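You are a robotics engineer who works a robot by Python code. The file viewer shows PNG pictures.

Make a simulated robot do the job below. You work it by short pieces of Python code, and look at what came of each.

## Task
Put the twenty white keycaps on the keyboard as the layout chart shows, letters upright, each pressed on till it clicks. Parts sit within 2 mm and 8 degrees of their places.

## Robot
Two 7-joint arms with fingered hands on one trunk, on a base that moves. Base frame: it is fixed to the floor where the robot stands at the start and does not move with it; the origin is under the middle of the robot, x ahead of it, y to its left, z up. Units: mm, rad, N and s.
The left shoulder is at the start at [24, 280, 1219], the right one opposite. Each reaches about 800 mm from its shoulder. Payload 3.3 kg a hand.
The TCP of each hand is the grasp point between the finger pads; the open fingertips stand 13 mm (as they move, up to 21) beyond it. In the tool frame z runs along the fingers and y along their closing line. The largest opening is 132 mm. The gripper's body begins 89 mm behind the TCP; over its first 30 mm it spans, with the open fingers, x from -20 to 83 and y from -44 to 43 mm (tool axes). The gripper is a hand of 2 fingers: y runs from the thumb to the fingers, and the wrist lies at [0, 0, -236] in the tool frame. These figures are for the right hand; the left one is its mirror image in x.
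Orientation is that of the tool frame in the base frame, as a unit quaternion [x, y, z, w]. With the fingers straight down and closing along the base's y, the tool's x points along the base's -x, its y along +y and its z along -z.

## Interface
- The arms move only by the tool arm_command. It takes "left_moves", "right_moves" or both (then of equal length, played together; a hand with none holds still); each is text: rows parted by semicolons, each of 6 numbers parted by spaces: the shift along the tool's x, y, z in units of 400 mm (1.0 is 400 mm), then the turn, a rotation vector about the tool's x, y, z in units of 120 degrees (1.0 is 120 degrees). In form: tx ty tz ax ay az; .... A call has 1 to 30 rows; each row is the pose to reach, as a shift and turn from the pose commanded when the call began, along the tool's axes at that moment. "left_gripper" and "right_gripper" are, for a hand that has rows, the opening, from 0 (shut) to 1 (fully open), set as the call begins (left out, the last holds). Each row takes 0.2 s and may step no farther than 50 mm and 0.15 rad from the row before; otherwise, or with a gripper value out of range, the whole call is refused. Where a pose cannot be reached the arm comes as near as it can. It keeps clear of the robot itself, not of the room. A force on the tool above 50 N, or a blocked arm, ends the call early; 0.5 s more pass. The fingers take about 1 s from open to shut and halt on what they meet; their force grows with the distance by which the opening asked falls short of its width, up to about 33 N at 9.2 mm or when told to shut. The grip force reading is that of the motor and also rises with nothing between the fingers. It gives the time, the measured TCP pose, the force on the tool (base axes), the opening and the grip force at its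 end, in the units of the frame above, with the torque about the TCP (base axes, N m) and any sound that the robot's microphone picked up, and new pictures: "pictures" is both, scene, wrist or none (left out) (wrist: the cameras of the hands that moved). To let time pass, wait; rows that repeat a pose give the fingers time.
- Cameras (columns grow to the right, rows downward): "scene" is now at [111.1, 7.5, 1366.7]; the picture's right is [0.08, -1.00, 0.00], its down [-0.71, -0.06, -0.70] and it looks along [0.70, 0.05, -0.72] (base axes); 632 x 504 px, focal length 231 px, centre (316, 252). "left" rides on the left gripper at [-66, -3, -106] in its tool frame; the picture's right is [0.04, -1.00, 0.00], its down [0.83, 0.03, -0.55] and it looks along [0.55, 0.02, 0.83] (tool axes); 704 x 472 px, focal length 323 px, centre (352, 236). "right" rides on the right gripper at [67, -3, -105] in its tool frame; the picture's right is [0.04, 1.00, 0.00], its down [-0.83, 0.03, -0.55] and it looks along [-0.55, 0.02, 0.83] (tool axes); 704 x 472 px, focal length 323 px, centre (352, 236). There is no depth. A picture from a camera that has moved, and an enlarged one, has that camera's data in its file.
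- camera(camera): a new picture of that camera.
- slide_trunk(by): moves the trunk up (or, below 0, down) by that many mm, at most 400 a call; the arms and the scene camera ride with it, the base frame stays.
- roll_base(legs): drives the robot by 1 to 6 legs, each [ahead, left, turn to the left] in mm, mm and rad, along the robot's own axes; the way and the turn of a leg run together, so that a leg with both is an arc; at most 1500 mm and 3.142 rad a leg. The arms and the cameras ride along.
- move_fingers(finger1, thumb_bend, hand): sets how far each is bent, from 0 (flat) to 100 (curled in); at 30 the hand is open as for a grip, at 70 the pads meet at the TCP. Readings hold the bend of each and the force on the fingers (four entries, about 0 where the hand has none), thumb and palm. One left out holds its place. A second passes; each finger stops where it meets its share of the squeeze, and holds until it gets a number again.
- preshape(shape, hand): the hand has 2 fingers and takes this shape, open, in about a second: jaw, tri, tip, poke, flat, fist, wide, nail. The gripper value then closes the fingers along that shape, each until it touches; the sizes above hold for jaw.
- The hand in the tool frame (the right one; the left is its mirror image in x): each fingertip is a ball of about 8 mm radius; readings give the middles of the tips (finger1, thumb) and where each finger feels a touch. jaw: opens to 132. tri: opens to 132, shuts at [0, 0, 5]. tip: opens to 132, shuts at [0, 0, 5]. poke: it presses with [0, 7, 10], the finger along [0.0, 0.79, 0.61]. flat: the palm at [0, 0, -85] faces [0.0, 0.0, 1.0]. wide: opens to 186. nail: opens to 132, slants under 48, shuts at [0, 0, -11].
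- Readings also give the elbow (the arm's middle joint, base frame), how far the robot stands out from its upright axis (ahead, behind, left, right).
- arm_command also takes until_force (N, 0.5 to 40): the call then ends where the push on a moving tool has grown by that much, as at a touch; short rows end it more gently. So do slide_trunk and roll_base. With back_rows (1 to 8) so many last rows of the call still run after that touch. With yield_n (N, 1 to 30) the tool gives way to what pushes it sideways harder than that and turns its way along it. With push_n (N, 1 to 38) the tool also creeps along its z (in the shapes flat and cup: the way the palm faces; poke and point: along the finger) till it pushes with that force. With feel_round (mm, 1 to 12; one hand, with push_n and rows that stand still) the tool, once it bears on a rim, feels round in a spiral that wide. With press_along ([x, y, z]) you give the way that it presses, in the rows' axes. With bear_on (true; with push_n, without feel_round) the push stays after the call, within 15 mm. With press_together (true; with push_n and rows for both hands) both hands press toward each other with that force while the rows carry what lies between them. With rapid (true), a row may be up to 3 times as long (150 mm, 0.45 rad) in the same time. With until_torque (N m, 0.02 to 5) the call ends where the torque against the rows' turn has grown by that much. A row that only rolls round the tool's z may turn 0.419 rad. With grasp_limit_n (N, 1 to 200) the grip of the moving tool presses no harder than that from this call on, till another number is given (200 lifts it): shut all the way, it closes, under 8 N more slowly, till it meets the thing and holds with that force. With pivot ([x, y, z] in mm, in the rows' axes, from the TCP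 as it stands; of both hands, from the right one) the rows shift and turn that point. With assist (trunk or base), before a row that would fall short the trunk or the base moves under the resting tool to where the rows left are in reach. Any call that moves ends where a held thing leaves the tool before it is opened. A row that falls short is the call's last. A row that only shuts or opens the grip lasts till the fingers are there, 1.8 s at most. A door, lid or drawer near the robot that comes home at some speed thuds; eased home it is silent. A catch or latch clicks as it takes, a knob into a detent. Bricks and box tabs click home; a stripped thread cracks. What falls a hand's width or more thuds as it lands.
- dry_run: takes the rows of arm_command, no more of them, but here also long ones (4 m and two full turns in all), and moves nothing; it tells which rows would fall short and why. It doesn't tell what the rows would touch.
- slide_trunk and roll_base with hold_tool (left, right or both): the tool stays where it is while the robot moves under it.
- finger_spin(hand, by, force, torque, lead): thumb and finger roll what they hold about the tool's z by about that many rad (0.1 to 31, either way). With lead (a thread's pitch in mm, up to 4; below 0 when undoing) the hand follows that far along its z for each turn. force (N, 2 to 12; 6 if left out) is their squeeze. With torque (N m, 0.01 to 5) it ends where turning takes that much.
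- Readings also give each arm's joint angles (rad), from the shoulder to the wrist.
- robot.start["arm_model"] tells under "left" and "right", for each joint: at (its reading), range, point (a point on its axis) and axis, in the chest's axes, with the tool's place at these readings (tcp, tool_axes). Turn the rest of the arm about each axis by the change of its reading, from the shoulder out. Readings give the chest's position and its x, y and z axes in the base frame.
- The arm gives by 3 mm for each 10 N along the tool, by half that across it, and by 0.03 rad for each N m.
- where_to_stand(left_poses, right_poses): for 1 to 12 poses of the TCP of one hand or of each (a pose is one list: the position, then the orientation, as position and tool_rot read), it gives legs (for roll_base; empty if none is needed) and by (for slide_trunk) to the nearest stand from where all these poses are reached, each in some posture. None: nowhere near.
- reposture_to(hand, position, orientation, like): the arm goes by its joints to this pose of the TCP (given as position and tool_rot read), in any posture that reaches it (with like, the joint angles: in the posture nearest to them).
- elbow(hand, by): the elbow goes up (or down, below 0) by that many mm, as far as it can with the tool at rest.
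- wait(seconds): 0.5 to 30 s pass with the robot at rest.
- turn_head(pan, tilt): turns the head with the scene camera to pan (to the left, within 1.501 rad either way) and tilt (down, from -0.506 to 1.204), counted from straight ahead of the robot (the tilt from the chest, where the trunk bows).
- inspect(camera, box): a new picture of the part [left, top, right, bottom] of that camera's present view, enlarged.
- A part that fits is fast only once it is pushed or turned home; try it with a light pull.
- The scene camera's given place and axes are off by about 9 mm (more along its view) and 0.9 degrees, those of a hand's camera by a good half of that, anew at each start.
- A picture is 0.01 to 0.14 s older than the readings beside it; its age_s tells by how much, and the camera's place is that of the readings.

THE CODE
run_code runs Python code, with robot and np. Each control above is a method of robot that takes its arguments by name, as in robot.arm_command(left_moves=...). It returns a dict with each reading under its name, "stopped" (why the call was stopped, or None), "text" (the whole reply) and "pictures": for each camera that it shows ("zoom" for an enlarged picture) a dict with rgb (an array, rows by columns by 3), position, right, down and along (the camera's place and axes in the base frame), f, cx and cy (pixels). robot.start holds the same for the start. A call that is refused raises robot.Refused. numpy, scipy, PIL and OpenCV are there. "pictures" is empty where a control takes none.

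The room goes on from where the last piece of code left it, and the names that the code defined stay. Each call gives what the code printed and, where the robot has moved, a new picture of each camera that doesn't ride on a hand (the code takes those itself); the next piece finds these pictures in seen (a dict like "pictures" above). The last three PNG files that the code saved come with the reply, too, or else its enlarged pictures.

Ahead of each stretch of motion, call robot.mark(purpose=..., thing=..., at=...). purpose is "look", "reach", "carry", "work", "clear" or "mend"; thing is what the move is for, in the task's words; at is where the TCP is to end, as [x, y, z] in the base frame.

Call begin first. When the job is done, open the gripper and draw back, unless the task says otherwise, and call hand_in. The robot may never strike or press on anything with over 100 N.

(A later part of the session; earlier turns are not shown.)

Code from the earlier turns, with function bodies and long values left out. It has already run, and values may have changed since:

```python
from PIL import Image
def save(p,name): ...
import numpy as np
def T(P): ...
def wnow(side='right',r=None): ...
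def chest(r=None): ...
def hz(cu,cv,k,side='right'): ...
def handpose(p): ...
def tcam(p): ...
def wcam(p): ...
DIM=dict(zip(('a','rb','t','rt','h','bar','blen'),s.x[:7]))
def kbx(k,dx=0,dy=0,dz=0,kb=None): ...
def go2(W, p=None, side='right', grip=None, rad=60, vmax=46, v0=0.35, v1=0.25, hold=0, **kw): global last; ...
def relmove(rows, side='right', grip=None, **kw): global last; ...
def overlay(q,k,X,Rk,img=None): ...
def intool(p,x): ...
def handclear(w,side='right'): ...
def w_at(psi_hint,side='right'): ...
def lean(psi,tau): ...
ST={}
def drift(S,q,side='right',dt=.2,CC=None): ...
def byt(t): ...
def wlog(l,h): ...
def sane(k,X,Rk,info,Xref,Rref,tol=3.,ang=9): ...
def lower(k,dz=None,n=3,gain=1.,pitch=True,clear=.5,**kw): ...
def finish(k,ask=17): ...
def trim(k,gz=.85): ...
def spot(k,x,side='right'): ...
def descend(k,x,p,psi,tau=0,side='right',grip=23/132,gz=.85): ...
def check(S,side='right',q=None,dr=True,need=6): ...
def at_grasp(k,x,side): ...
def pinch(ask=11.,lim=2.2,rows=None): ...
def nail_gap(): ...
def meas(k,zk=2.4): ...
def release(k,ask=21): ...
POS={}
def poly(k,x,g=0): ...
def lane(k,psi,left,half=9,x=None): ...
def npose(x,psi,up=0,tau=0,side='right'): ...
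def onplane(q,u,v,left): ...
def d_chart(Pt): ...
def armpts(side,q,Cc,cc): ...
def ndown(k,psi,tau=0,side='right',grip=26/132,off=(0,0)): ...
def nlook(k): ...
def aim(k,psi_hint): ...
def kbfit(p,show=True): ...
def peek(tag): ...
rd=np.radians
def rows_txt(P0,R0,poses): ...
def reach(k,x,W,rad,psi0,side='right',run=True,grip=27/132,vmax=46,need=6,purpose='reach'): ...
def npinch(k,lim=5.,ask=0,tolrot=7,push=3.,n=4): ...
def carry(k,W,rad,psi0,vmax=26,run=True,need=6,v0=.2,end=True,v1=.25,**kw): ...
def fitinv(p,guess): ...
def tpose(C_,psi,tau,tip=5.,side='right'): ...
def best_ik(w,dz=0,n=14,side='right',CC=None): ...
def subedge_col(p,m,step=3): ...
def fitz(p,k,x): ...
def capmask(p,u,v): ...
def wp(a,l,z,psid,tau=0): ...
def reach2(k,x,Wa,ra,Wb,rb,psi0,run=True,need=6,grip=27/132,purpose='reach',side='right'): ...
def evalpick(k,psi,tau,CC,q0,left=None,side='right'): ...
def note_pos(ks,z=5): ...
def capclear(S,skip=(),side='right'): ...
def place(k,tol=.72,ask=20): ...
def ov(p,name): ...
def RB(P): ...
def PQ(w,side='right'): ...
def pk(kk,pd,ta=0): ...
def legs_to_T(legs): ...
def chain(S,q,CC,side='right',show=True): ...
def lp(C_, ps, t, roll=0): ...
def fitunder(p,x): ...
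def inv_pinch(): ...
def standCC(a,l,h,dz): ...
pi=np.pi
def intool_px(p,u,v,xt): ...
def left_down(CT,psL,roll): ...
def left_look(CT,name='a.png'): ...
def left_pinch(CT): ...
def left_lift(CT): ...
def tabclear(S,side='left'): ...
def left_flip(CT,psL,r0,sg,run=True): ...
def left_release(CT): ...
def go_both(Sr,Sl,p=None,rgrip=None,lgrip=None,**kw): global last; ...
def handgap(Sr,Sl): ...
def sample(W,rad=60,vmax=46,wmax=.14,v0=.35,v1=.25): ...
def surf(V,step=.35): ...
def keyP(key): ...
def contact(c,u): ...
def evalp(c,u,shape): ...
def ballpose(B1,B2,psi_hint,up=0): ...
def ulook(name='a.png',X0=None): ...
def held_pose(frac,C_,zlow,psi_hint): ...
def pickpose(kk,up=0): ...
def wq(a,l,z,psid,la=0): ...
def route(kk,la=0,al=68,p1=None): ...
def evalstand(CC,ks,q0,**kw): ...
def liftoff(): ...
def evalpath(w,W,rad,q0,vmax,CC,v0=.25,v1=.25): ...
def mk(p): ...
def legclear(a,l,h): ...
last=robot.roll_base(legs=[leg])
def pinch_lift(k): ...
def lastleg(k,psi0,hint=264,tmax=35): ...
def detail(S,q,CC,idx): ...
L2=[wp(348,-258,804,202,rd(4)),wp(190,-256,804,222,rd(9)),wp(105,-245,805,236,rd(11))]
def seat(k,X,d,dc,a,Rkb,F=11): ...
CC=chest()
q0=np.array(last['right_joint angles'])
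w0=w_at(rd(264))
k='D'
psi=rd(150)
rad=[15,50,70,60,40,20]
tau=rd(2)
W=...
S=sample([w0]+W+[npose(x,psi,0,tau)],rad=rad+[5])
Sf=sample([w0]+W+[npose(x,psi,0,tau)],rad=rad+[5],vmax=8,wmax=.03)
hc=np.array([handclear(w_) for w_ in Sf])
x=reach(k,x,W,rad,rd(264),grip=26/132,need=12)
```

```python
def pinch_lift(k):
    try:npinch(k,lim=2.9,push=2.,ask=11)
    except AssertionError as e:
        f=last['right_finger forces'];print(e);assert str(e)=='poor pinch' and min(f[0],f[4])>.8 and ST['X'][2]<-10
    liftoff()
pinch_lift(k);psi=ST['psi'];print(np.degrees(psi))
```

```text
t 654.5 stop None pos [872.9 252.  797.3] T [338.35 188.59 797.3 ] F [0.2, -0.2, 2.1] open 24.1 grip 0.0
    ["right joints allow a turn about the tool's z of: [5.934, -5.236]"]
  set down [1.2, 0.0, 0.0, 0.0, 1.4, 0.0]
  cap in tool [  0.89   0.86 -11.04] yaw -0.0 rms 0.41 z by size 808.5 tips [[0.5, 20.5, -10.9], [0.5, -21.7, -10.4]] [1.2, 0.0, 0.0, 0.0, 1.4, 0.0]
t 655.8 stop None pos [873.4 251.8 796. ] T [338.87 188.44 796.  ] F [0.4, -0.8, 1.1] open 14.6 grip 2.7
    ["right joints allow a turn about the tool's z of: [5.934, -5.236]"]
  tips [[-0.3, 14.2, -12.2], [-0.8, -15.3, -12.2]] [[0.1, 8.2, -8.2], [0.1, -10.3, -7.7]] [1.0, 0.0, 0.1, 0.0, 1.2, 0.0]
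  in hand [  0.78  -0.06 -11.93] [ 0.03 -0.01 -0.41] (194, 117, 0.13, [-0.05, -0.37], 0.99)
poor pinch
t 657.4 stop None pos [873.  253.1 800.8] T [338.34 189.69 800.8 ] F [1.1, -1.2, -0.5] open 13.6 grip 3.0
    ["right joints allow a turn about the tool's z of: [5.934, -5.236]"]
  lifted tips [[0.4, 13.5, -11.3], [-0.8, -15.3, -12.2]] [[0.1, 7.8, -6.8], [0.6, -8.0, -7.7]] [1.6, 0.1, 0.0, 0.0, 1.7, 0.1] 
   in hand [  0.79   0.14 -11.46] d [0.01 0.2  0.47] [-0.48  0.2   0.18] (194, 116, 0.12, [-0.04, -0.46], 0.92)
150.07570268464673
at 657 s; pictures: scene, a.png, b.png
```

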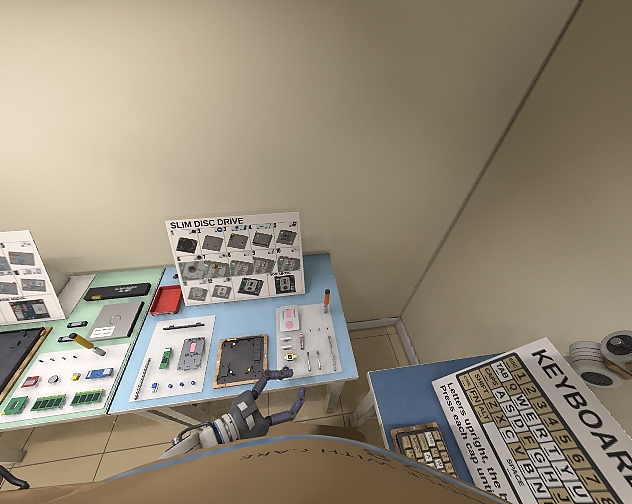

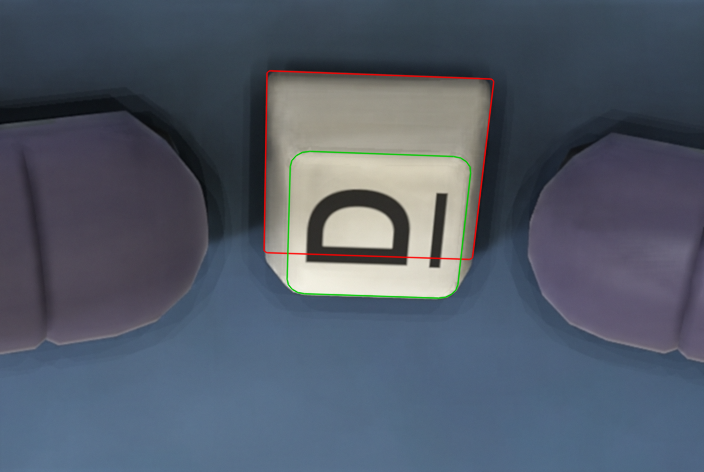

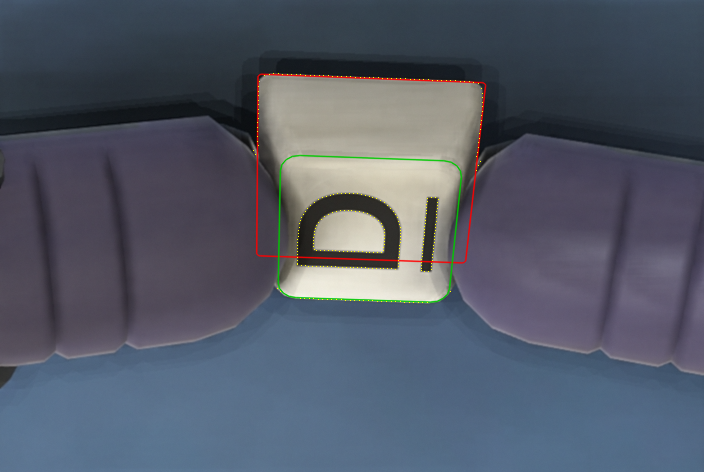

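```python
L1=[wp(364,172,804,156,rd(3)),wp(363,90,804,178,rd(3)),wp(361,-55,804,198,rd(2)),wp(361,-120,804,198,rd(2)),wp(359,-165,804,198,rd(2))]
r1=[14,30,30,20];w=w_at(psi)
Sf=sample([w]+L1,rad=r1,vmax=6,wmax=.03);hc=np.array([handclear(w_) for w_ in Sf]);print(hc.min(0),T(Sf[hc[:,0].argmin(),:3]))
assert hc.min()>12
carry(k,L1,r1,psi,vmax=14,v0=.2,end=False,need=10)
assert ST['X'][2]<-9.5
L2=[wp(352,-258,804,202,rd(2)),wp(190,-256,804,222,rd(2)),wp(105,-245,805,236,rd(2))]
carry(k,L2,[60,40],rd(198),vmax=14,v0=.25,end=False,need=5)
```

```text
[17.7  27.54] [363.7  147.43 804.  ]
rows 30 hand to chart 18 at 5 to wall 28 | sim q [-0.67  1.32 -0.99  1.13  0.13  0.22  0.85] elbow [ 269.67 -122.57 1293.29] arm clear 13 max err 0.0
    every row is in reach
    swing [-80.6  -14.24  91.26]
t 660.5 stop stopped in row 14 (right hand): the held thing left the tool; the commanded pose is now the measured one pos [885.3 117.8 805.2] T [363.98  56.27 805.2 ] F [0.1, 0.1, -0.6] open 10.1 grip 0.0
    ["right joints allow a turn about the tool's z of: [6.283, -4.189]", 'stopped in row 14 (right hand): the held thing left the tool; the commanded pose is now the measured one']
    n 30 err [ 26.88 219.69   1.2 ] [-14.79  -1.01  -0.63] q [-0.    1.23 -0.79  1.17 -0.7  -0.08  0.93] elbow [ 273.16  -49.95 1263.7 ]
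  tips [[0.2, 12.7, -11.1], [0.2, -14.3, -11.0]] None [0.0, 0.1, 0.0, 0.1, 0.1, 0.1]
Traceback (most recent call last):
  File "code290", line 5, in <module>
    carry(k,L1,r1,psi,vmax=14,v0=.2,end=False,need=10)
    ~~~~~^^^^^^^^^^^^^^^^^^^^^^^^^^^^^^^^^^^^^^^^^^^^^
AssertionError
at 661 s; pictures: scene
```

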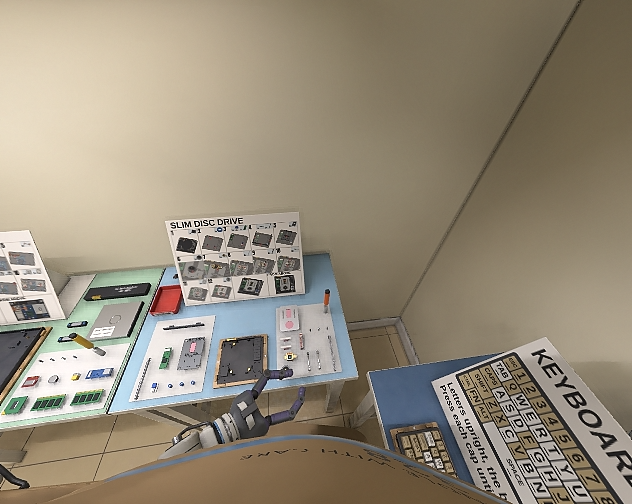

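```python
Hh=hz(352,236,1);save(Hh,'a.png')
```

```text
at 661 s; pictures: a.png
```

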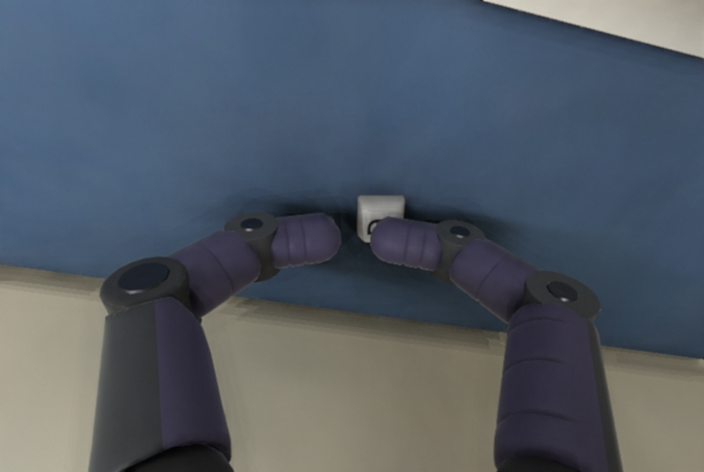

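```python
Z=hz(378,222,5);save(Z,'a.png')
w=wnow('right');print(np.degrees(w[3:]))
```

```text
[-176.79   -0.39   -2.53]
at 661 s; pictures: a.png
```

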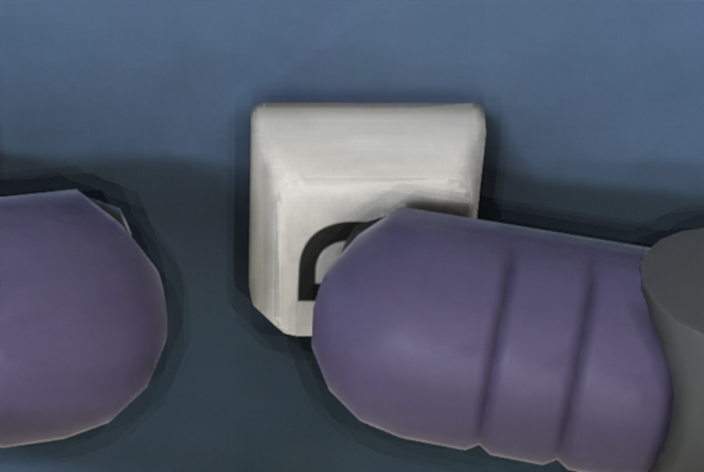

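```python
q=wcam(Z)
def onz(q,u,v,z):
    d_=q['along']+(u-q['cx'])/q['f']*q['right']+(v-q['cy'])/q['f']*q['down'];return q['position']+d_*(z-q['position'][2])/d_[2]
A_,B_=onz(q,250,103,800.2),onz(q,488,103.5,800.2);e=(B_-A_);print(np.linalg.norm(e),np.degrees(np.arctan2(e[1],e[0])),DIM)
e/=np.linalg.norm(e);nrm=np.array([e[1],-e[0],0]);c=(A_+B_)/2+nrm*np.linalg.norm(B_-A_)/2;print(c,T(c),last['right_position'])
ya=np.arctan2(e[1],e[0])+pi/2;xD=np.array([c[0],c[1],ya,808.2]);print(np.degrees(ya))
X_,Rk_=intool(Z,xD);print(X_);Image.fromarray(overlay(tcam(Z),'D',X_,Rk_)).save('a.png')
```

```text
18.19505164224898 95.93155885008456 {'a': 9.06, 'rb': 0.3, 't': np.float64(6.914335430552793), 'rt': np.float64(1.453415096115153), 'h': np.float64(8.198641270353352), 'bar': 4.96, 'blen': np.float64(7.244461563229405), 'm': np.float64(8.026745314118479), 'rm': np.float64(2.5065759451796525), 'hm': np.float64(2.1039644129530024)}
[883.96 127.88 800.2 ] [361.65  66.17 800.2 ] [885.3, 117.8, 805.2]
185.93155885008454
[ 0.47 10.25 -2.19]
at 661 s; pictures: a.png
```

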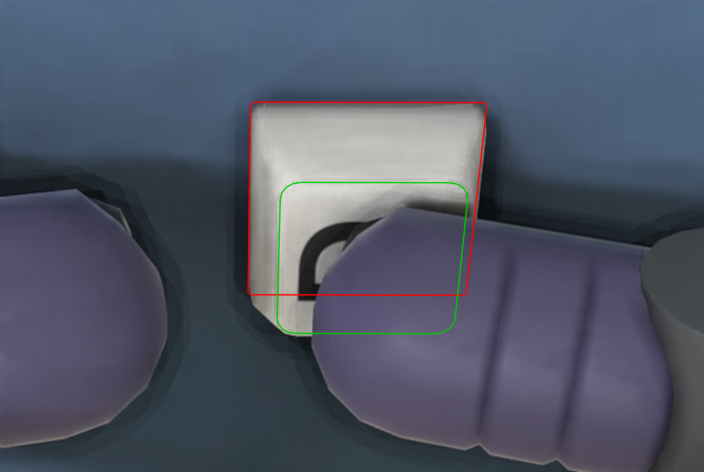

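```python
POS['D']=xD.copy();x=xD;psi=rd(185.9);tau=rd(2);w0=w_at(rd(183))
robot.mark(purpose='mend',thing='keycap D',at=[float(x[0]),float(x[1]),798.])
W=[np.r_[w0[:2],813,w0[3:]],npose(x,psi,17,tau)]
check(sample([w0]+W,rad=3,vmax=12),need=6);assert ST['ok']
r=go2(W,p=hz(0,0,1),grip=26/132,rad=3,psi0=rd(183),vmax=12,v0=.5,v1=.4,grasp_limit_n=15);x=spot(k,x)
```

```text
rows 4 hand to chart 62 at 3 to wall 27 | sim q [ 0.04  1.25 -0.79  1.19 -0.74 -0.09  0.9 ] elbow [ 277.11  -52.57 1265.5 ] arm clear 18 max err 0.0
    every row is in reach
t 661.5 stop None pos [884.1 129.6 814.5] T [361.62  67.9  814.5 ] F [0.2, -0.1, 0.2] open 24.5 grip 0.0
    ["right joints allow a turn about the tool's z of: [6.283, -4.189]"]
    n 3 err [ 0.06  1.71 -0.1 ] [0.07 0.01 0.05] q [ 0.01  1.25 -0.79  1.2  -0.73 -0.08  0.91] elbow [ 272.64  -50.8  1272.9 ]
  cap [884.54 128.69   3.25 808.17] 186.0 z by size 808.1 rms 0.2
at 662 s; pictures: scene, c.png
```

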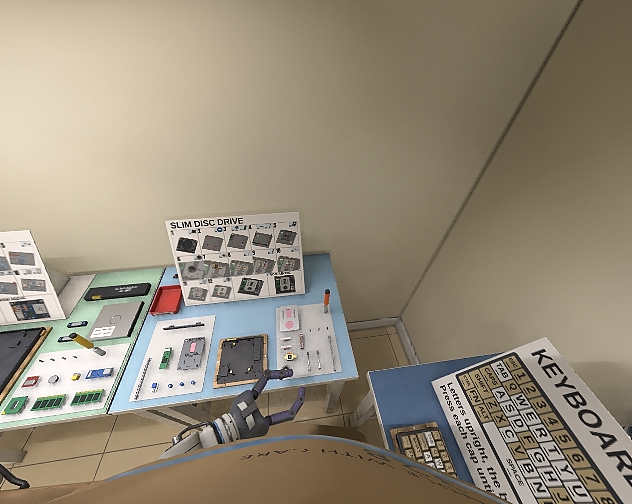

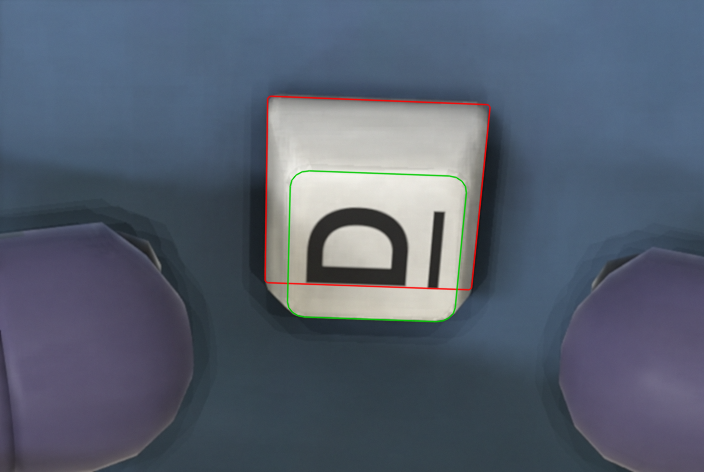

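```python
ndown(k,psi,tau,grip=26/132)
```

```text
t 662.6 stop None pos [884.6 128.9 797. ] T [362.19  67.25 797.  ] F [0.1, -1.7, 1.6] open 24.9 grip 0.1
    ["right joints allow a turn about the tool's z of: [6.283, -4.189]"]
    n 4 err [-0.03  0.2  -0.3 ] [-0.17 -0.    0.16] q [ 0.06  1.19 -0.81  1.09 -0.73 -0.07  0.84] elbow [ 268.06  -43.12 1251.5 ]
  cap in tool [  0.06  -0.78 -10.85] yaw 0.1 rms 0.4 z by size 807.7 tips [[-0.1, 21.0, -10.6], [0.3, -22.3, -11.6]] [0.3, 0.1, 0.0, 0.0, 1.2, 0.1]
at 663 s; pictures: scene, a.png
```

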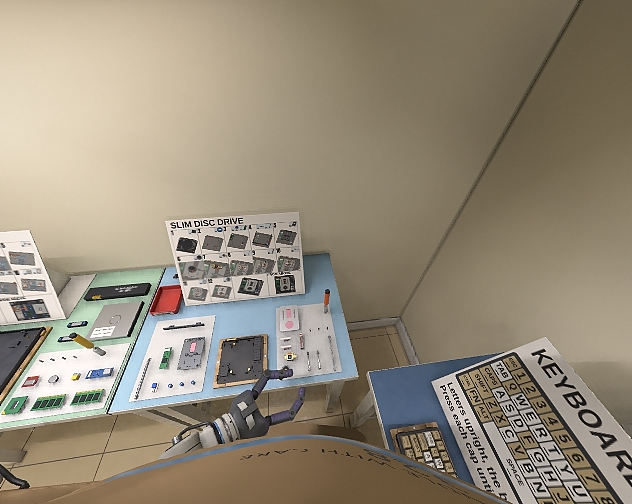

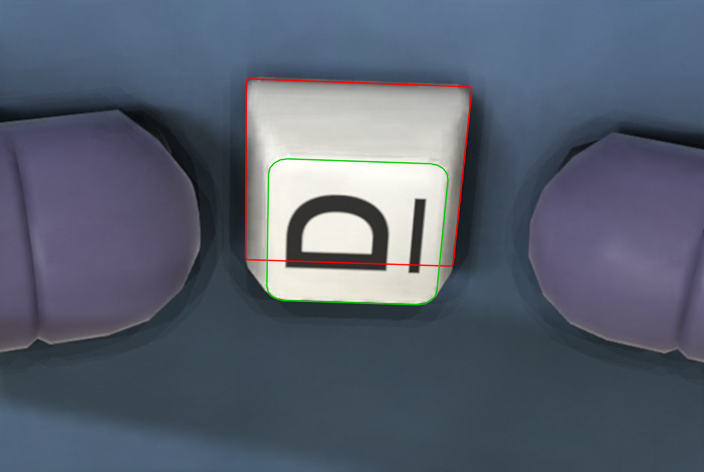

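```python
try:npinch(k,lim=2.9,push=2.,ask=11,n=7)
except AssertionError as e:print(e)
```

```text
t 663.1 stop None pos [884.7 128.9 796.9] T [362.29  67.26 796.9 ] F [0.3, -0.3, 3.4] open 25.0 grip 0.1
    ["right joints allow a turn about the tool's z of: [6.283, -4.189]"]
  set down [0.9, 0.0, 0.0, 0.1, 1.7, 0.1]
  cap in tool [  0.25  -0.99 -10.96] yaw 0.1 rms 0.39 z by size 807.7 tips [[-0.1, 21.0, -10.6], [0.3, -22.3, -11.6]] [0.9, 0.0, 0.0, 0.1, 1.7, 0.1]
t 664.7 stop None pos [884.6 128.6 796.5] T [362.22  66.95 796.5 ] F [-0.5, 0.2, 3.6] open 12.8 grip 3.1
    ["right joints allow a turn about the tool's z of: [6.283, -4.189]"]
  tips [[0.3, 13.2, -10.8], [0.1, -16.2, -12.0]] [[0.9, 7.5, -6.3], [-0.1, -10.7, -6.1]] [3.2, 0.0, 0.0, 0.0, 3.4, 0.0]
  in hand [  0.06  -0.64 -11.24] [ 0.03 -0.44 -0.02] (194, 113, 0.18, [-0.08, 0.95], 0.95)
at 665 s; pictures: scene, a.png, b.png
```

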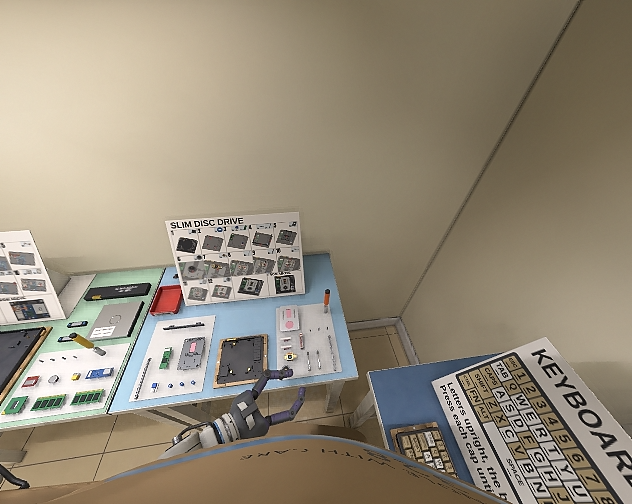

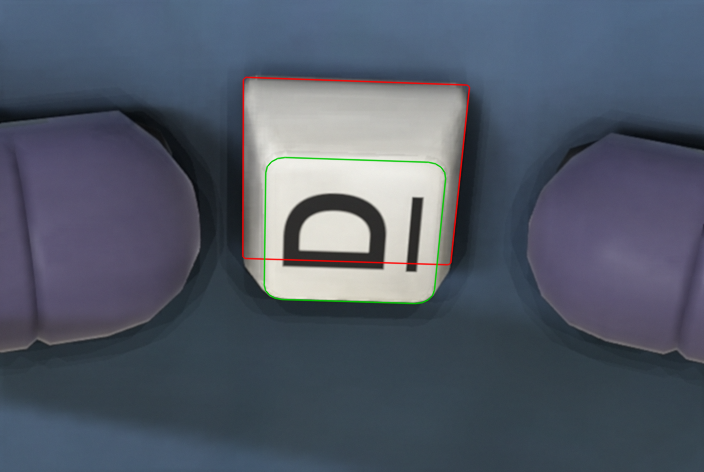

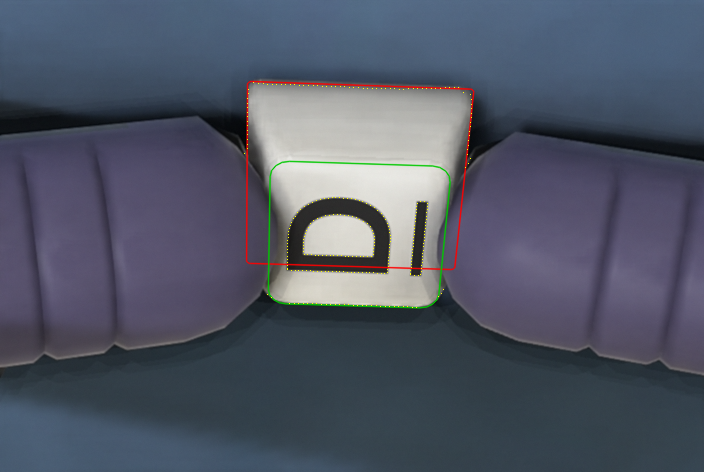

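```python
liftoff();psi=ST['psi']
L1=[wp(361,-55,804,198,rd(2)),wp(361,-120,804,198,rd(2)),wp(356,-258,804,200,rd(2)),wp(290,-257,804,208,rd(2))]
carry(k,L1,[30,20,50],psi,vmax=14,v0=.2,end=False,need=10)
assert ST['X'][2]<-9.5
L2=[wp(190,-256,804,222,rd(2)),wp(105,-245,805,236,rd(2))]
carry(k,L2,[40],rd(208),vmax=14,v0=.25,end=False,need=5)
```

```text
t 666.4 stop None pos [884.9 128.7 797.9] T [362.51  67.08 797.9 ] F [0.0, -0.2, -0.1] open 12.2 grip 2.9
    ["right joints allow a turn about the tool's z of: [6.283, -4.189]"]
  lifted tips [[0.3, 13.2, -10.8], [0.0, -16.5, -10.3]] [[0.6, 7.3, -5.5], [-0.7, -8.3, -8.2]] [2.1, 0.1, 0.0, 0.1, 2.1, 0.0] 
   in hand [  0.42  -0.88 -11.48] d [ 0.36 -0.23 -0.23] [-0.33  1.32  0.02] (194, 114, 0.22, [-0.05, -0.49], 0.94)
rows 30 hand to chart 23 at 10 to wall 26 | sim q [-0.92  1.18 -1.01  1.14  0.42  0.14  0.63] elbow [ 243.57 -168.72 1286.07] arm clear 18 max err 0.0
    every row is in reach
    swing [-34.63 -17.91  90.42]
t 672.8 stop None pos [ 780.3 -188.2  802.7] T [ 289.81 -258.62  802.7 ] F [1.4, -0.2, 2.5] open 9.6 grip 1.0
    ["right joints allow a turn about the tool's z of: [2.618, -4.014]"]
    n 30 err [-0.35 -1.6  -1.3 ] [-0.09 -0.11 -0.63] q [-0.94  1.17 -0.98  1.13  0.42  0.15  0.62] elbow [ 241.07 -168.81 1285.3 ]
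  tips [[0.7, 12.8, -10.9], [0.3, -14.7, -11.9]] [[-3.7, 6.3, -3.5], [-2.4, -9.1, -3.4]] [1.4, 0.1, 0.0, 0.0, 2.2, 0.1]
  in hand [  0.1   -2.07 -16.44] creep -5.48 [ 0.    2.53 -0.25] (107, 32, 0.17, [-0.6, 2.17], 0.35)
Traceback (most recent call last):
  File "code297", line 3, in <module>
    carry(k,L1,[30,20,50],psi,vmax=14,v0=.2,end=False,need=10)
    ~~~~~^^^^^^^^^^^^^^^^^^^^^^^^^^^^^^^^^^^^^^^^^^^^^^^^^^^^^
  File "code69", line 17, in sane
    assert ok,'implausible in-hand fit'
           ^^
AssertionError: implausible in-hand fit
at 673 s; pictures: scene, b.png
```

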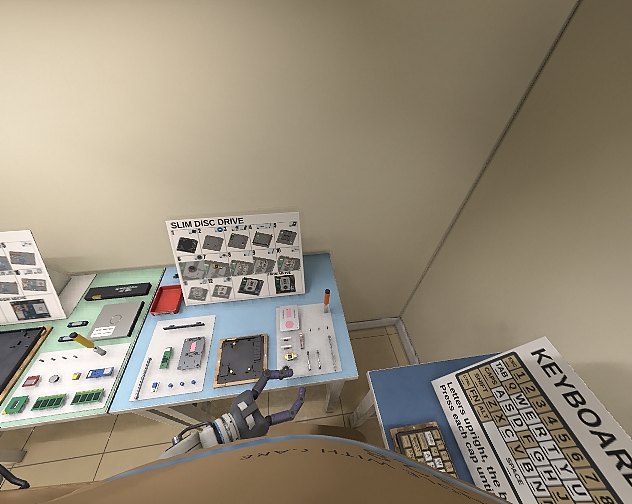

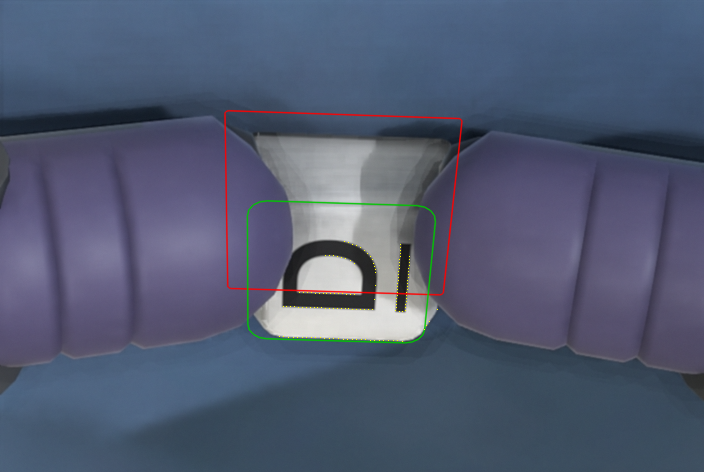

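```python
robot.mark(purpose='mend',thing='keycap D',at=[float(v) for v in last['right_position']])
r=relmove([[0,0,-2]],grip=26/132,grasp_limit_n=15);print(r['right_finger forces'])
Z=hz(352,250,4.5);P_,R_=handpose(Z);c=P_+R_@[-6,-1,-4];xg=np.array([c[0],c[1],rd(208),808.2])
try:
    x=spot('D',xg);POS['D']=x.copy();print(T(x[[0,1,3]]),intool(ST['H'],x)[0])
except Exception as e:print(e);save(Z,'a.png')
```

```text
t 674.0 stop None pos [ 780.6 -185.2  804.5] T [ 289.81 -255.61  804.5 ] F [-0.8, 0.1, 0.5] open 24.7 grip 0.1
    ["right joints allow a turn about the tool's z of: [2.618, -4.014]"]
[0.0, 0.0, 0.0, 0.1, 0.0, 0.1]
  cap [ 788.11 -183.84    3.63  808.46] 208.2 z by size 809.1 rms 0.64
[ 297.14 -253.51  808.46] [-7.6 -1.8 -3.2]
at 674 s; pictures: scene, c.png
```

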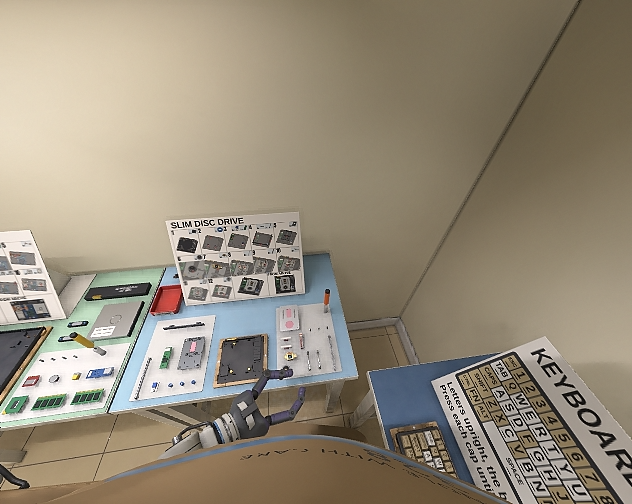

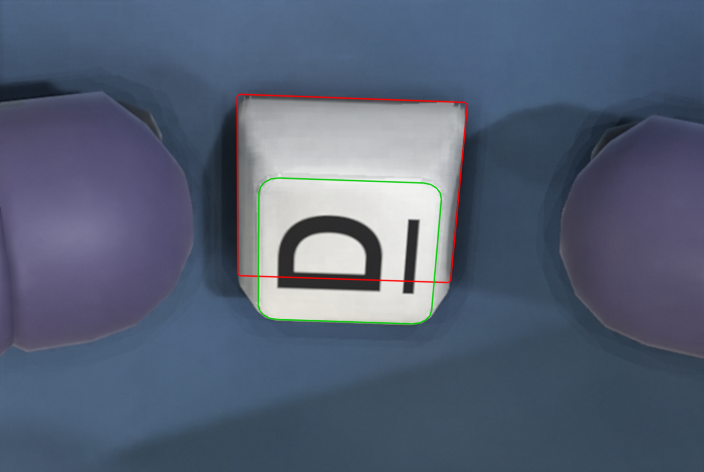

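```python
CC=chest();q0=np.array(last['right_joint angles']);psi=rd(208.2)
for t_ in(2,8):
    tau=rd(t_);wg=npose(x,psi,4,tau);qa=chain(sample([w_at(psi),wg]),q0,CC,show=False)
    La=[wp(150,-256,803,226,tau),wp(30,-215,803,245,tau)];Sa=sample([wg]+La,rad=60,vmax=11,v0=.2,v1=.25);qb=chain(Sa,qa,CC);print(t_,drift(np.vstack([wg,Sa]),qa))
    wt=np.r_[kbx('D')[:2],838,rd(264.3),lean(rd(264.3),tau)]
    for al in(5,25):
        Lb=[wp(25,-185,840,250,tau),wp(al,-60,839.5,260,tau),wt];Sb=sample([La[-1]]+Lb,rad=[15,50],vmax=10.5,v0=.25,v1=.25);chain(Sb,qb,CC);print('   ',al,drift(np.vstack([La[-1],Sb]),qb))
```

```text
n 29 q [-0.9   0.89 -1.21  1.75  0.74 -0.53 -0.57] elbow [ 183. -214. 1243.] arm 44 at 4 hand [35. 85.] table 60 err 0.0 margin 0.18
2 [ 8.57  4.58 33.15]
  n 32 q [-0.49  0.49 -0.28  2.12 -1.18 -1.29 -0.1 ] elbow [ 116. -145. 1136.] arm 69 at 27 hand [ 45. 329.] table 63 err 0.0 margin 0.24
    5 [-89.07 170.94  58.96]
  n 32 q [-0.34  0.65 -0.53  2.12 -1.19 -1.23  0.17] elbow [ 157. -110. 1143.] arm 55 at 29 hand [ 42. 329.] table 63 err 0.0 margin 0.24
    25 [-23.62 148.52  64.13]
  n 29 q [-0.93  0.82 -1.22  1.66  0.88 -0.41 -0.63] elbow [ 165. -228. 1240.] arm 58 at 0 hand [39. 89.] table 59 err 0.0 margin 0.15
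8 [15.24  4.88 25.4 ]
  n 32 q [-0.44  0.83 -0.84  2.17 -0.07 -1.18 -0.6 ] elbow [ 190. -134. 1179.] arm 64 at 31 hand [ 46. 331.] table 62 err 0.0 margin 0.2
    5 [-13.87  62.31  50.24]
  n 32 q [-0.4   0.85 -0.88  2.17 -0.08 -1.18 -0.56] elbow [ 195. -127. 1180.] arm 63 at 31 hand [ 42. 331.] table 62 err 0.0 margin 0.2
    25 [-1.95 54.96 50.76]
at 674 s; pictures: none, as the robot has not moved
```

```python
tau=rd(8);ndown('D',psi,tau,grip=26/132)
```

```text
t 674.9 stop None pos [ 788.3 -184.1  796.9] T [ 297.36 -253.75  796.9 ] F [1.0, -0.9, 1.5] open 25.1 grip 0.0
    ["right joints allow a turn about the tool's z of: [2.618, -4.189]"]
    n 3 err [-0.1  -0.42 -0.42] [0.1 0.1 0.1] q [-0.95  1.1  -0.96  1.07  0.51  0.12  0.59] elbow [ 226.73 -177.17 1277.7 ]
  cap in tool [ -0.17  -0.17 -11.29] yaw -0.2 rms 0.16 z by size 808.1 tips [[-0.4, 21.0, -10.8], [-0.1, -21.8, -11.6]] [0.3, 0.0, 0.1, 0.1, 1.3, 0.0]
at 675 s; pictures: scene, a.png
```

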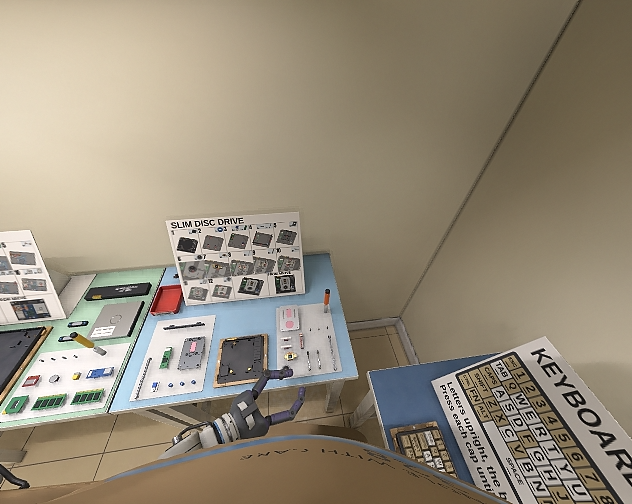

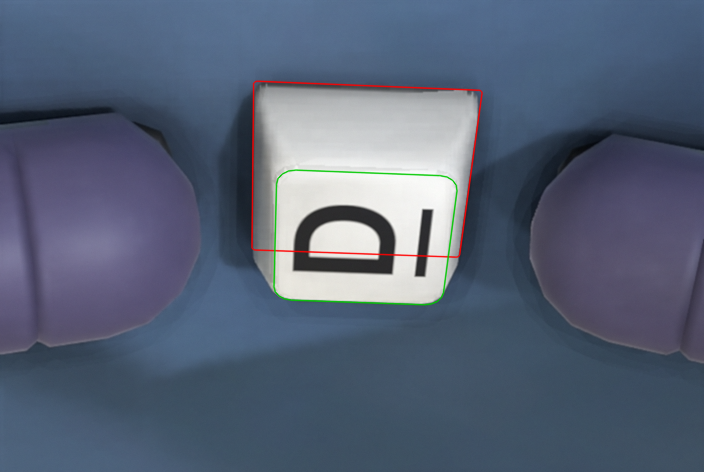

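```python
try:npinch('D',lim=2.4,push=2.,ask=11,n=6)
except AssertionError as e:
    f=last['right_finger forces'];print(e);assert str(e)=='poor pinch' and min(f[0],f[4])>.7 and ST['X'][2]<-10
try:liftoff()
except AssertionError as e:print(e)
psi=ST['psi']
```

```text
t 675.8 stop None pos [ 788.  -184.   797.4] T [ 297.05 -253.68  797.4 ] F [1.0, -1.5, 4.2] open 25.4 grip 0.1
    ["right joints allow a turn about the tool's z of: [2.618, -4.189]"]
  set down [1.0, 0.0, 0.0, 0.0, 2.4, 0.1]
  cap in tool [ -0.41  -0.58 -10.77] yaw -0.2 rms 0.21 z by size 808.2 tips [[-0.4, 21.0, -10.8], [0.2, -21.1, -10.9]] [1.0, 0.0, 0.0, 0.0, 2.4, 0.1]
t 677.4 stop None pos [ 788.6 -184.2  796.7] T [ 297.67 -253.82  796.7 ] F [1.8, 0.4, 1.1] open 12.8 grip 2.3
    ["right joints allow a turn about the tool's z of: [2.618, -4.189]"]
  tips [[0.2, 13.4, -10.7], [-0.4, -16.1, -11.9]] [[1.2, 6.2, -7.1], [1.3, -11.0, -6.2]] [1.8, 0.0, 0.0, 0.0, 2.5, 0.1]
  in hand [ -0.63  -0.86 -11.12] [ 0.06 -0.59 -0.08] (192, 108, 0.22, [-0.09, 1.28], 1.0)
t 679.1 stop None pos [ 789.  -184.8  800.4] T [ 298.13 -254.38  800.4 ] F [0.9, 0.2, 0.6] open 12.3 grip 2.7
    ["right joints allow a turn about the tool's z of: [2.618, -4.189]"]
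  lifted tips [[0.2, 13.4, -10.7], [-0.4, -16.1, -11.9]] [[1.2, 7.4, -6.8], [1.1, -8.8, -8.7]] [1.7, 0.0, 0.0, 0.0, 1.8, 0.1] 
   in hand [ -0.29  -0.98 -11.4 ] d [ 0.34 -0.12 -0.28] [-0.53  0.59  0.05] (192, 110, 0.14, [-0.1, 0.15], 1.0)
at 679 s; pictures: scene, a.png, b.png
```

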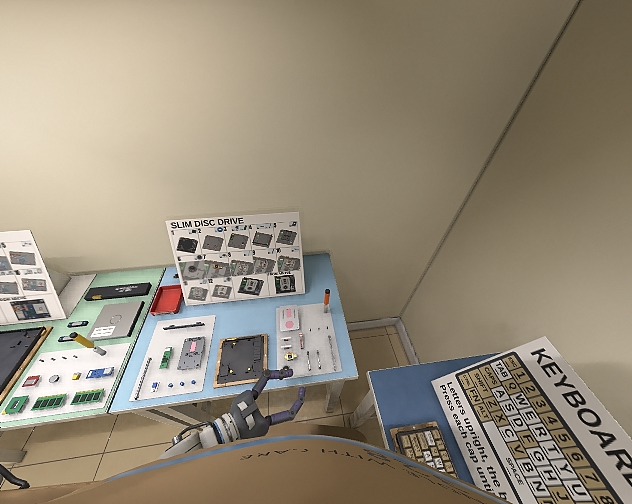

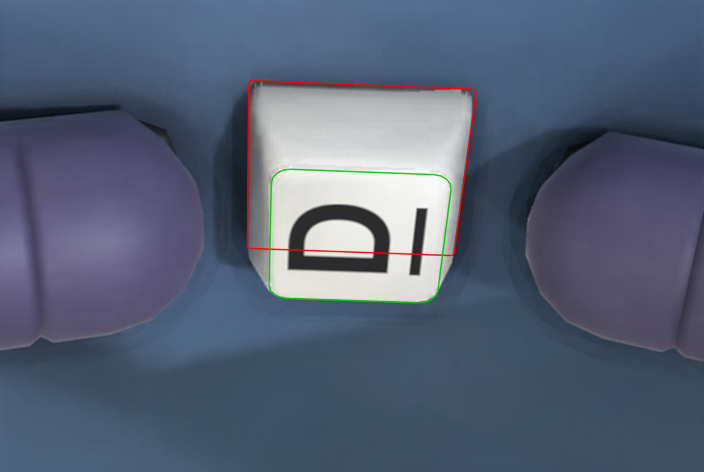

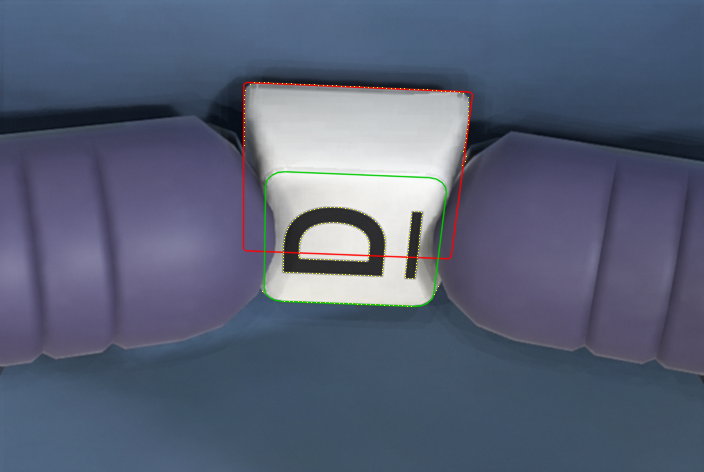

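```python
La=[wp(270,-255,803.5,211,tau),wp(150,-256,804,226,tau),wp(38,-214,805,245,tau)]
carry('D',La,[15,60],psi,vmax=11,v0=.2,end=False,need=8)
```

```text
rows 28 hand to chart 39 at 12 to wall 89 | sim q [-0.94  0.85 -1.21  1.67  0.87 -0.4  -0.61] elbow [ 170.79 -225.46 1244.2 ] arm clear 61 max err 0.0
    every row is in reach
    swing [14.32  5.87 26.39]
t 685.1 stop None pos [ 533.1 -119.6  804. ] T [  37.03 -214.84  804.  ] F [0.4, -0.1, 0.6] open 12.3 grip 2.1
    ["right joints allow a turn about the tool's z of: [3.665, -2.618]"]
    n 28 err [-1.05 -0.74 -1.  ] [-0.3  -0.23  0.23] q [-0.88  0.86 -1.31  1.66  0.91 -0.42 -0.57] elbow [ 174.68 -212.6  1239.5 ]
  tips [[0.2, 13.4, -10.7], [-0.4, -16.1, -11.9]] [[2.3, 7.0, -7.1], [2.4, -9.0, -7.2]] [1.5, 0.0, 0.0, 0.0, 1.5, 0.0]
  in hand [ -0.29  -0.89 -11.02] creep 0.39 [ 0.16  1.15 -0.21] (192, 108, 0.16, [0.0, 0.17], 0.99)
at 685 s; pictures: scene, b.png
```

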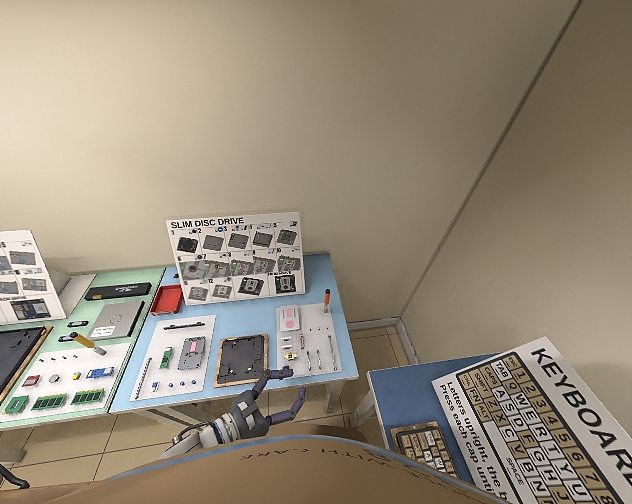

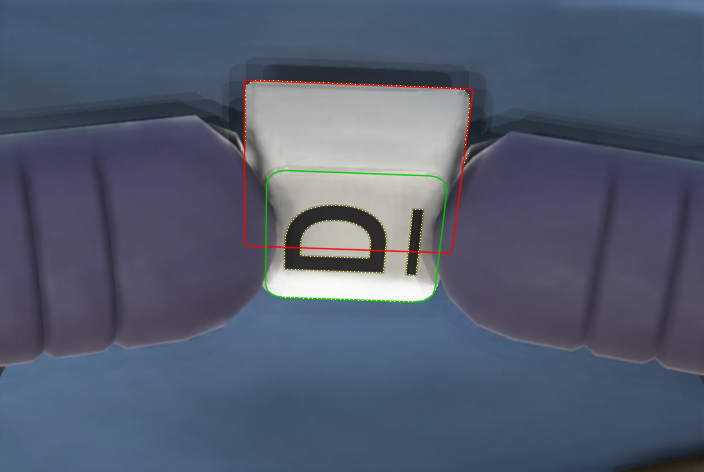

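```python
wt=aim('D',rd(264));print(np.degrees(wt[3:]),T(wt[:3]))
Lb=[wp(30,-188,840.5,250,rd(9)),wp(16,-60,840.5,260,rd(9.5)),wt]
carry('D',Lb,[14,50],rd(245),vmax=11.3,v0=.25,need=5,run=False)
if ST['ok']:d=carry('D',Lb,[14,50],rd(245),vmax=11.3,v0=.25,need=5)
```

```text
[264.64   9.14  -0.94] [  1.57  62.76 838.37]
rows 30 hand to chart 41 at 7 to wall 324 | sim q [-0.35  0.88 -0.99  2.17  0.05 -1.17 -0.61] elbow [ 201.14 -119.79 1181.83] arm clear 63 max err 0.0
    every row is in reach
    swing [-2.31 59.99 52.87]
rows 30 hand to chart 41 at 7 to wall 324 | sim q [-0.35  0.88 -0.99  2.17  0.05 -1.17 -0.61] elbow [ 201.14 -119.79 1181.83] arm clear 63 max err 0.0
    every row is in reach
    swing [-2.31 59.99 52.87]
t 691.9 stop None pos [526.9 159.7 840.1] T [  3.2   62.47 840.1 ] F [-0.3, -0.2, 0.1] open 12.5 grip 2.9
    ["right joints allow a turn about the tool's z of: [3.491, -3.491]"]
    n 30 err [ 1.59 -0.45  1.73] [ 0.32 -0.   -0.03] q [-0.35  0.9  -1.02  2.19  0.13 -1.16 -0.67] elbow [ 200.14 -115.   1187.1 ]
  tips [[0.2, 13.4, -10.7], [-0.4, -16.1, -11.9]] [[0.2, 5.5, -8.3], [0.5, -7.9, -10.5]] [1.2, 0.1, 0.0, 0.1, 1.2, 0.0]
Traceback (most recent call last):
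  File "code303", line 4, in <module>
    if ST['ok']:d=carry('D',Lb,[14,50],rd(245),vmax=11.3,v0=.25,need=5)
                  ~~~~~^^^^^^^^^^^^^^^^^^^^^^^^^^^^^^^^^^^^^^^^^^^^^^^^
  File "code83", line 14, in meas
    side=ST['side'];Hh=hz(352,205,zk,side);Xk,Rkb,F=kbfit(Hh);Xo,Ro=ST['X'],ST['Rk']
                                                    ~~~~~^^^^
  File "code100", line 9, in kbfit
    L=np.array([kloc(f[1],f[2]) for f in F]);N=np.array([nrm(f[0],*f[3]) for f in F]);c=R0_.T@(np.array([0,0,0.])-X0);cp,Rc_=CAM[side]
                                                         ~~~^^^^^^^^^^^^
TypeError: 'numpy.ndarray' object is not callable
at 692 s; pictures: scene, 1278_zoom.png, 1279_zoom.png, 1280_zoom.png
```

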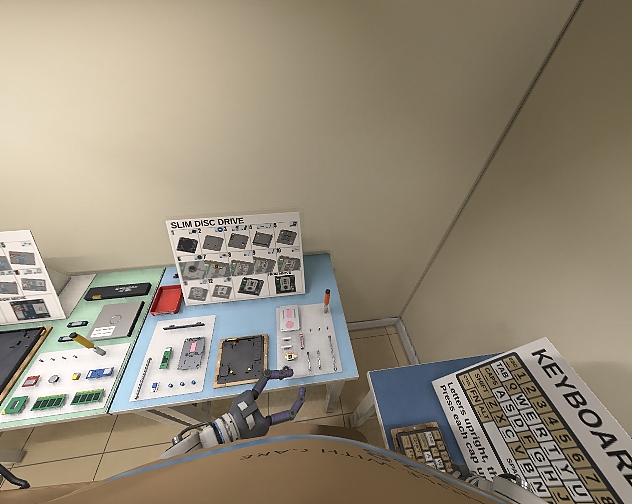

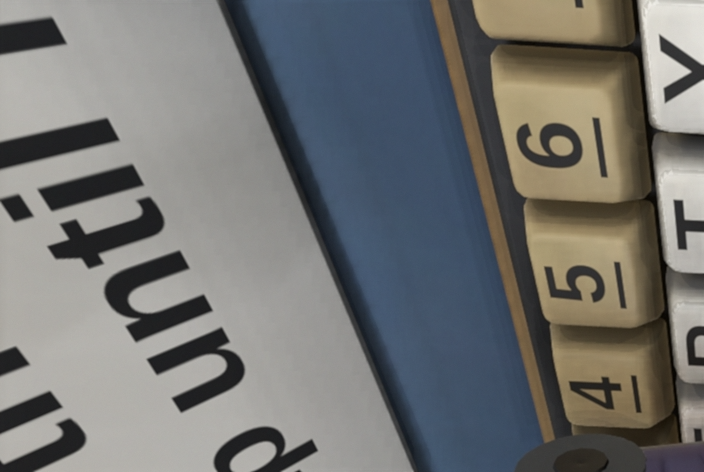

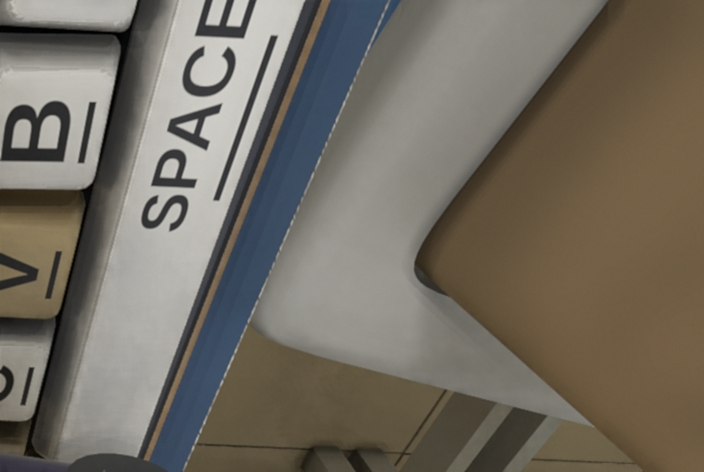

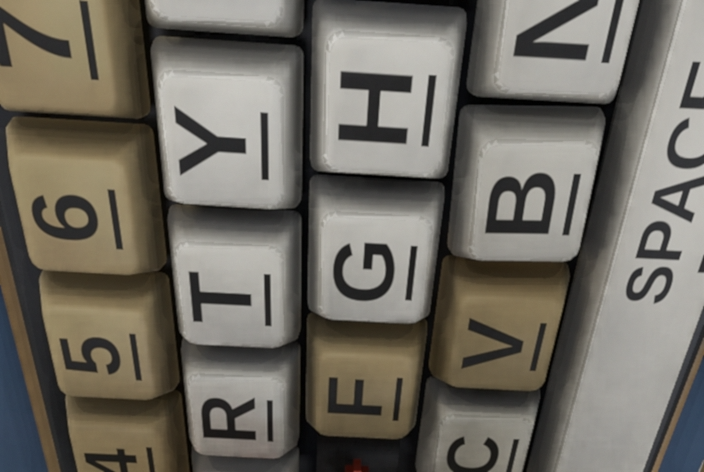

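```python
import linecache,re
hits=[]
for fn_,ent in list(linecache.cache.items()):
    if str(fn_).startswith('code') and len(ent)>2:
        src=''.join(ent[2])
        if re.search(r'def nrm\(|nrm=lambda',src):hits.append((int(re.sub(r'\D','',fn_)),src))
hits.sort();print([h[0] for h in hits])
src=hits[-1][1];i=src.find('def nrm(') if 'def nrm(' in src else src.find('nrm=lambda');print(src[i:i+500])
# also list the helper names that are no longer functions
names=set()
for fn_,ent in list(linecache.cache.items()):
    if str(fn_).startswith('code') and len(ent)>2:names|=set(re.findall(r'^def (\w+)\(',''.join(ent[2]),re.M))
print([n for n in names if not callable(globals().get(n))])
```

```text
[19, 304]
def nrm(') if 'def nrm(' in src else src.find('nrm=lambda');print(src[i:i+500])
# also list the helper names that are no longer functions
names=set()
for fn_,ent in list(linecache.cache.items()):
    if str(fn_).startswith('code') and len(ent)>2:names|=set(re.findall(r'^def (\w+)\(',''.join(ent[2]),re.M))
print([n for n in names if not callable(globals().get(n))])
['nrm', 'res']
at 692 s; pictures: none, as the robot has not moved
```

```python
import ast
src=hits[0][1];node=[n for n in ast.parse(src).body if isinstance(n,ast.FunctionDef) and n.name=='nrm'][0];code_=ast.get_source_segment(src,node);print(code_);exec(code_)
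d=meas('D')
```

```text
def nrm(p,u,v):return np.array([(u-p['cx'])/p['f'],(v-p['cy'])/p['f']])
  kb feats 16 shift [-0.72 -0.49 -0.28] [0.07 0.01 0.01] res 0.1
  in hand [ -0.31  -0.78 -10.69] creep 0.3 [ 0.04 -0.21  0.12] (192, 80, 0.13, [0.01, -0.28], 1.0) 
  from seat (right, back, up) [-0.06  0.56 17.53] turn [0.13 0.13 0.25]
at 692 s; pictures: b.png
```

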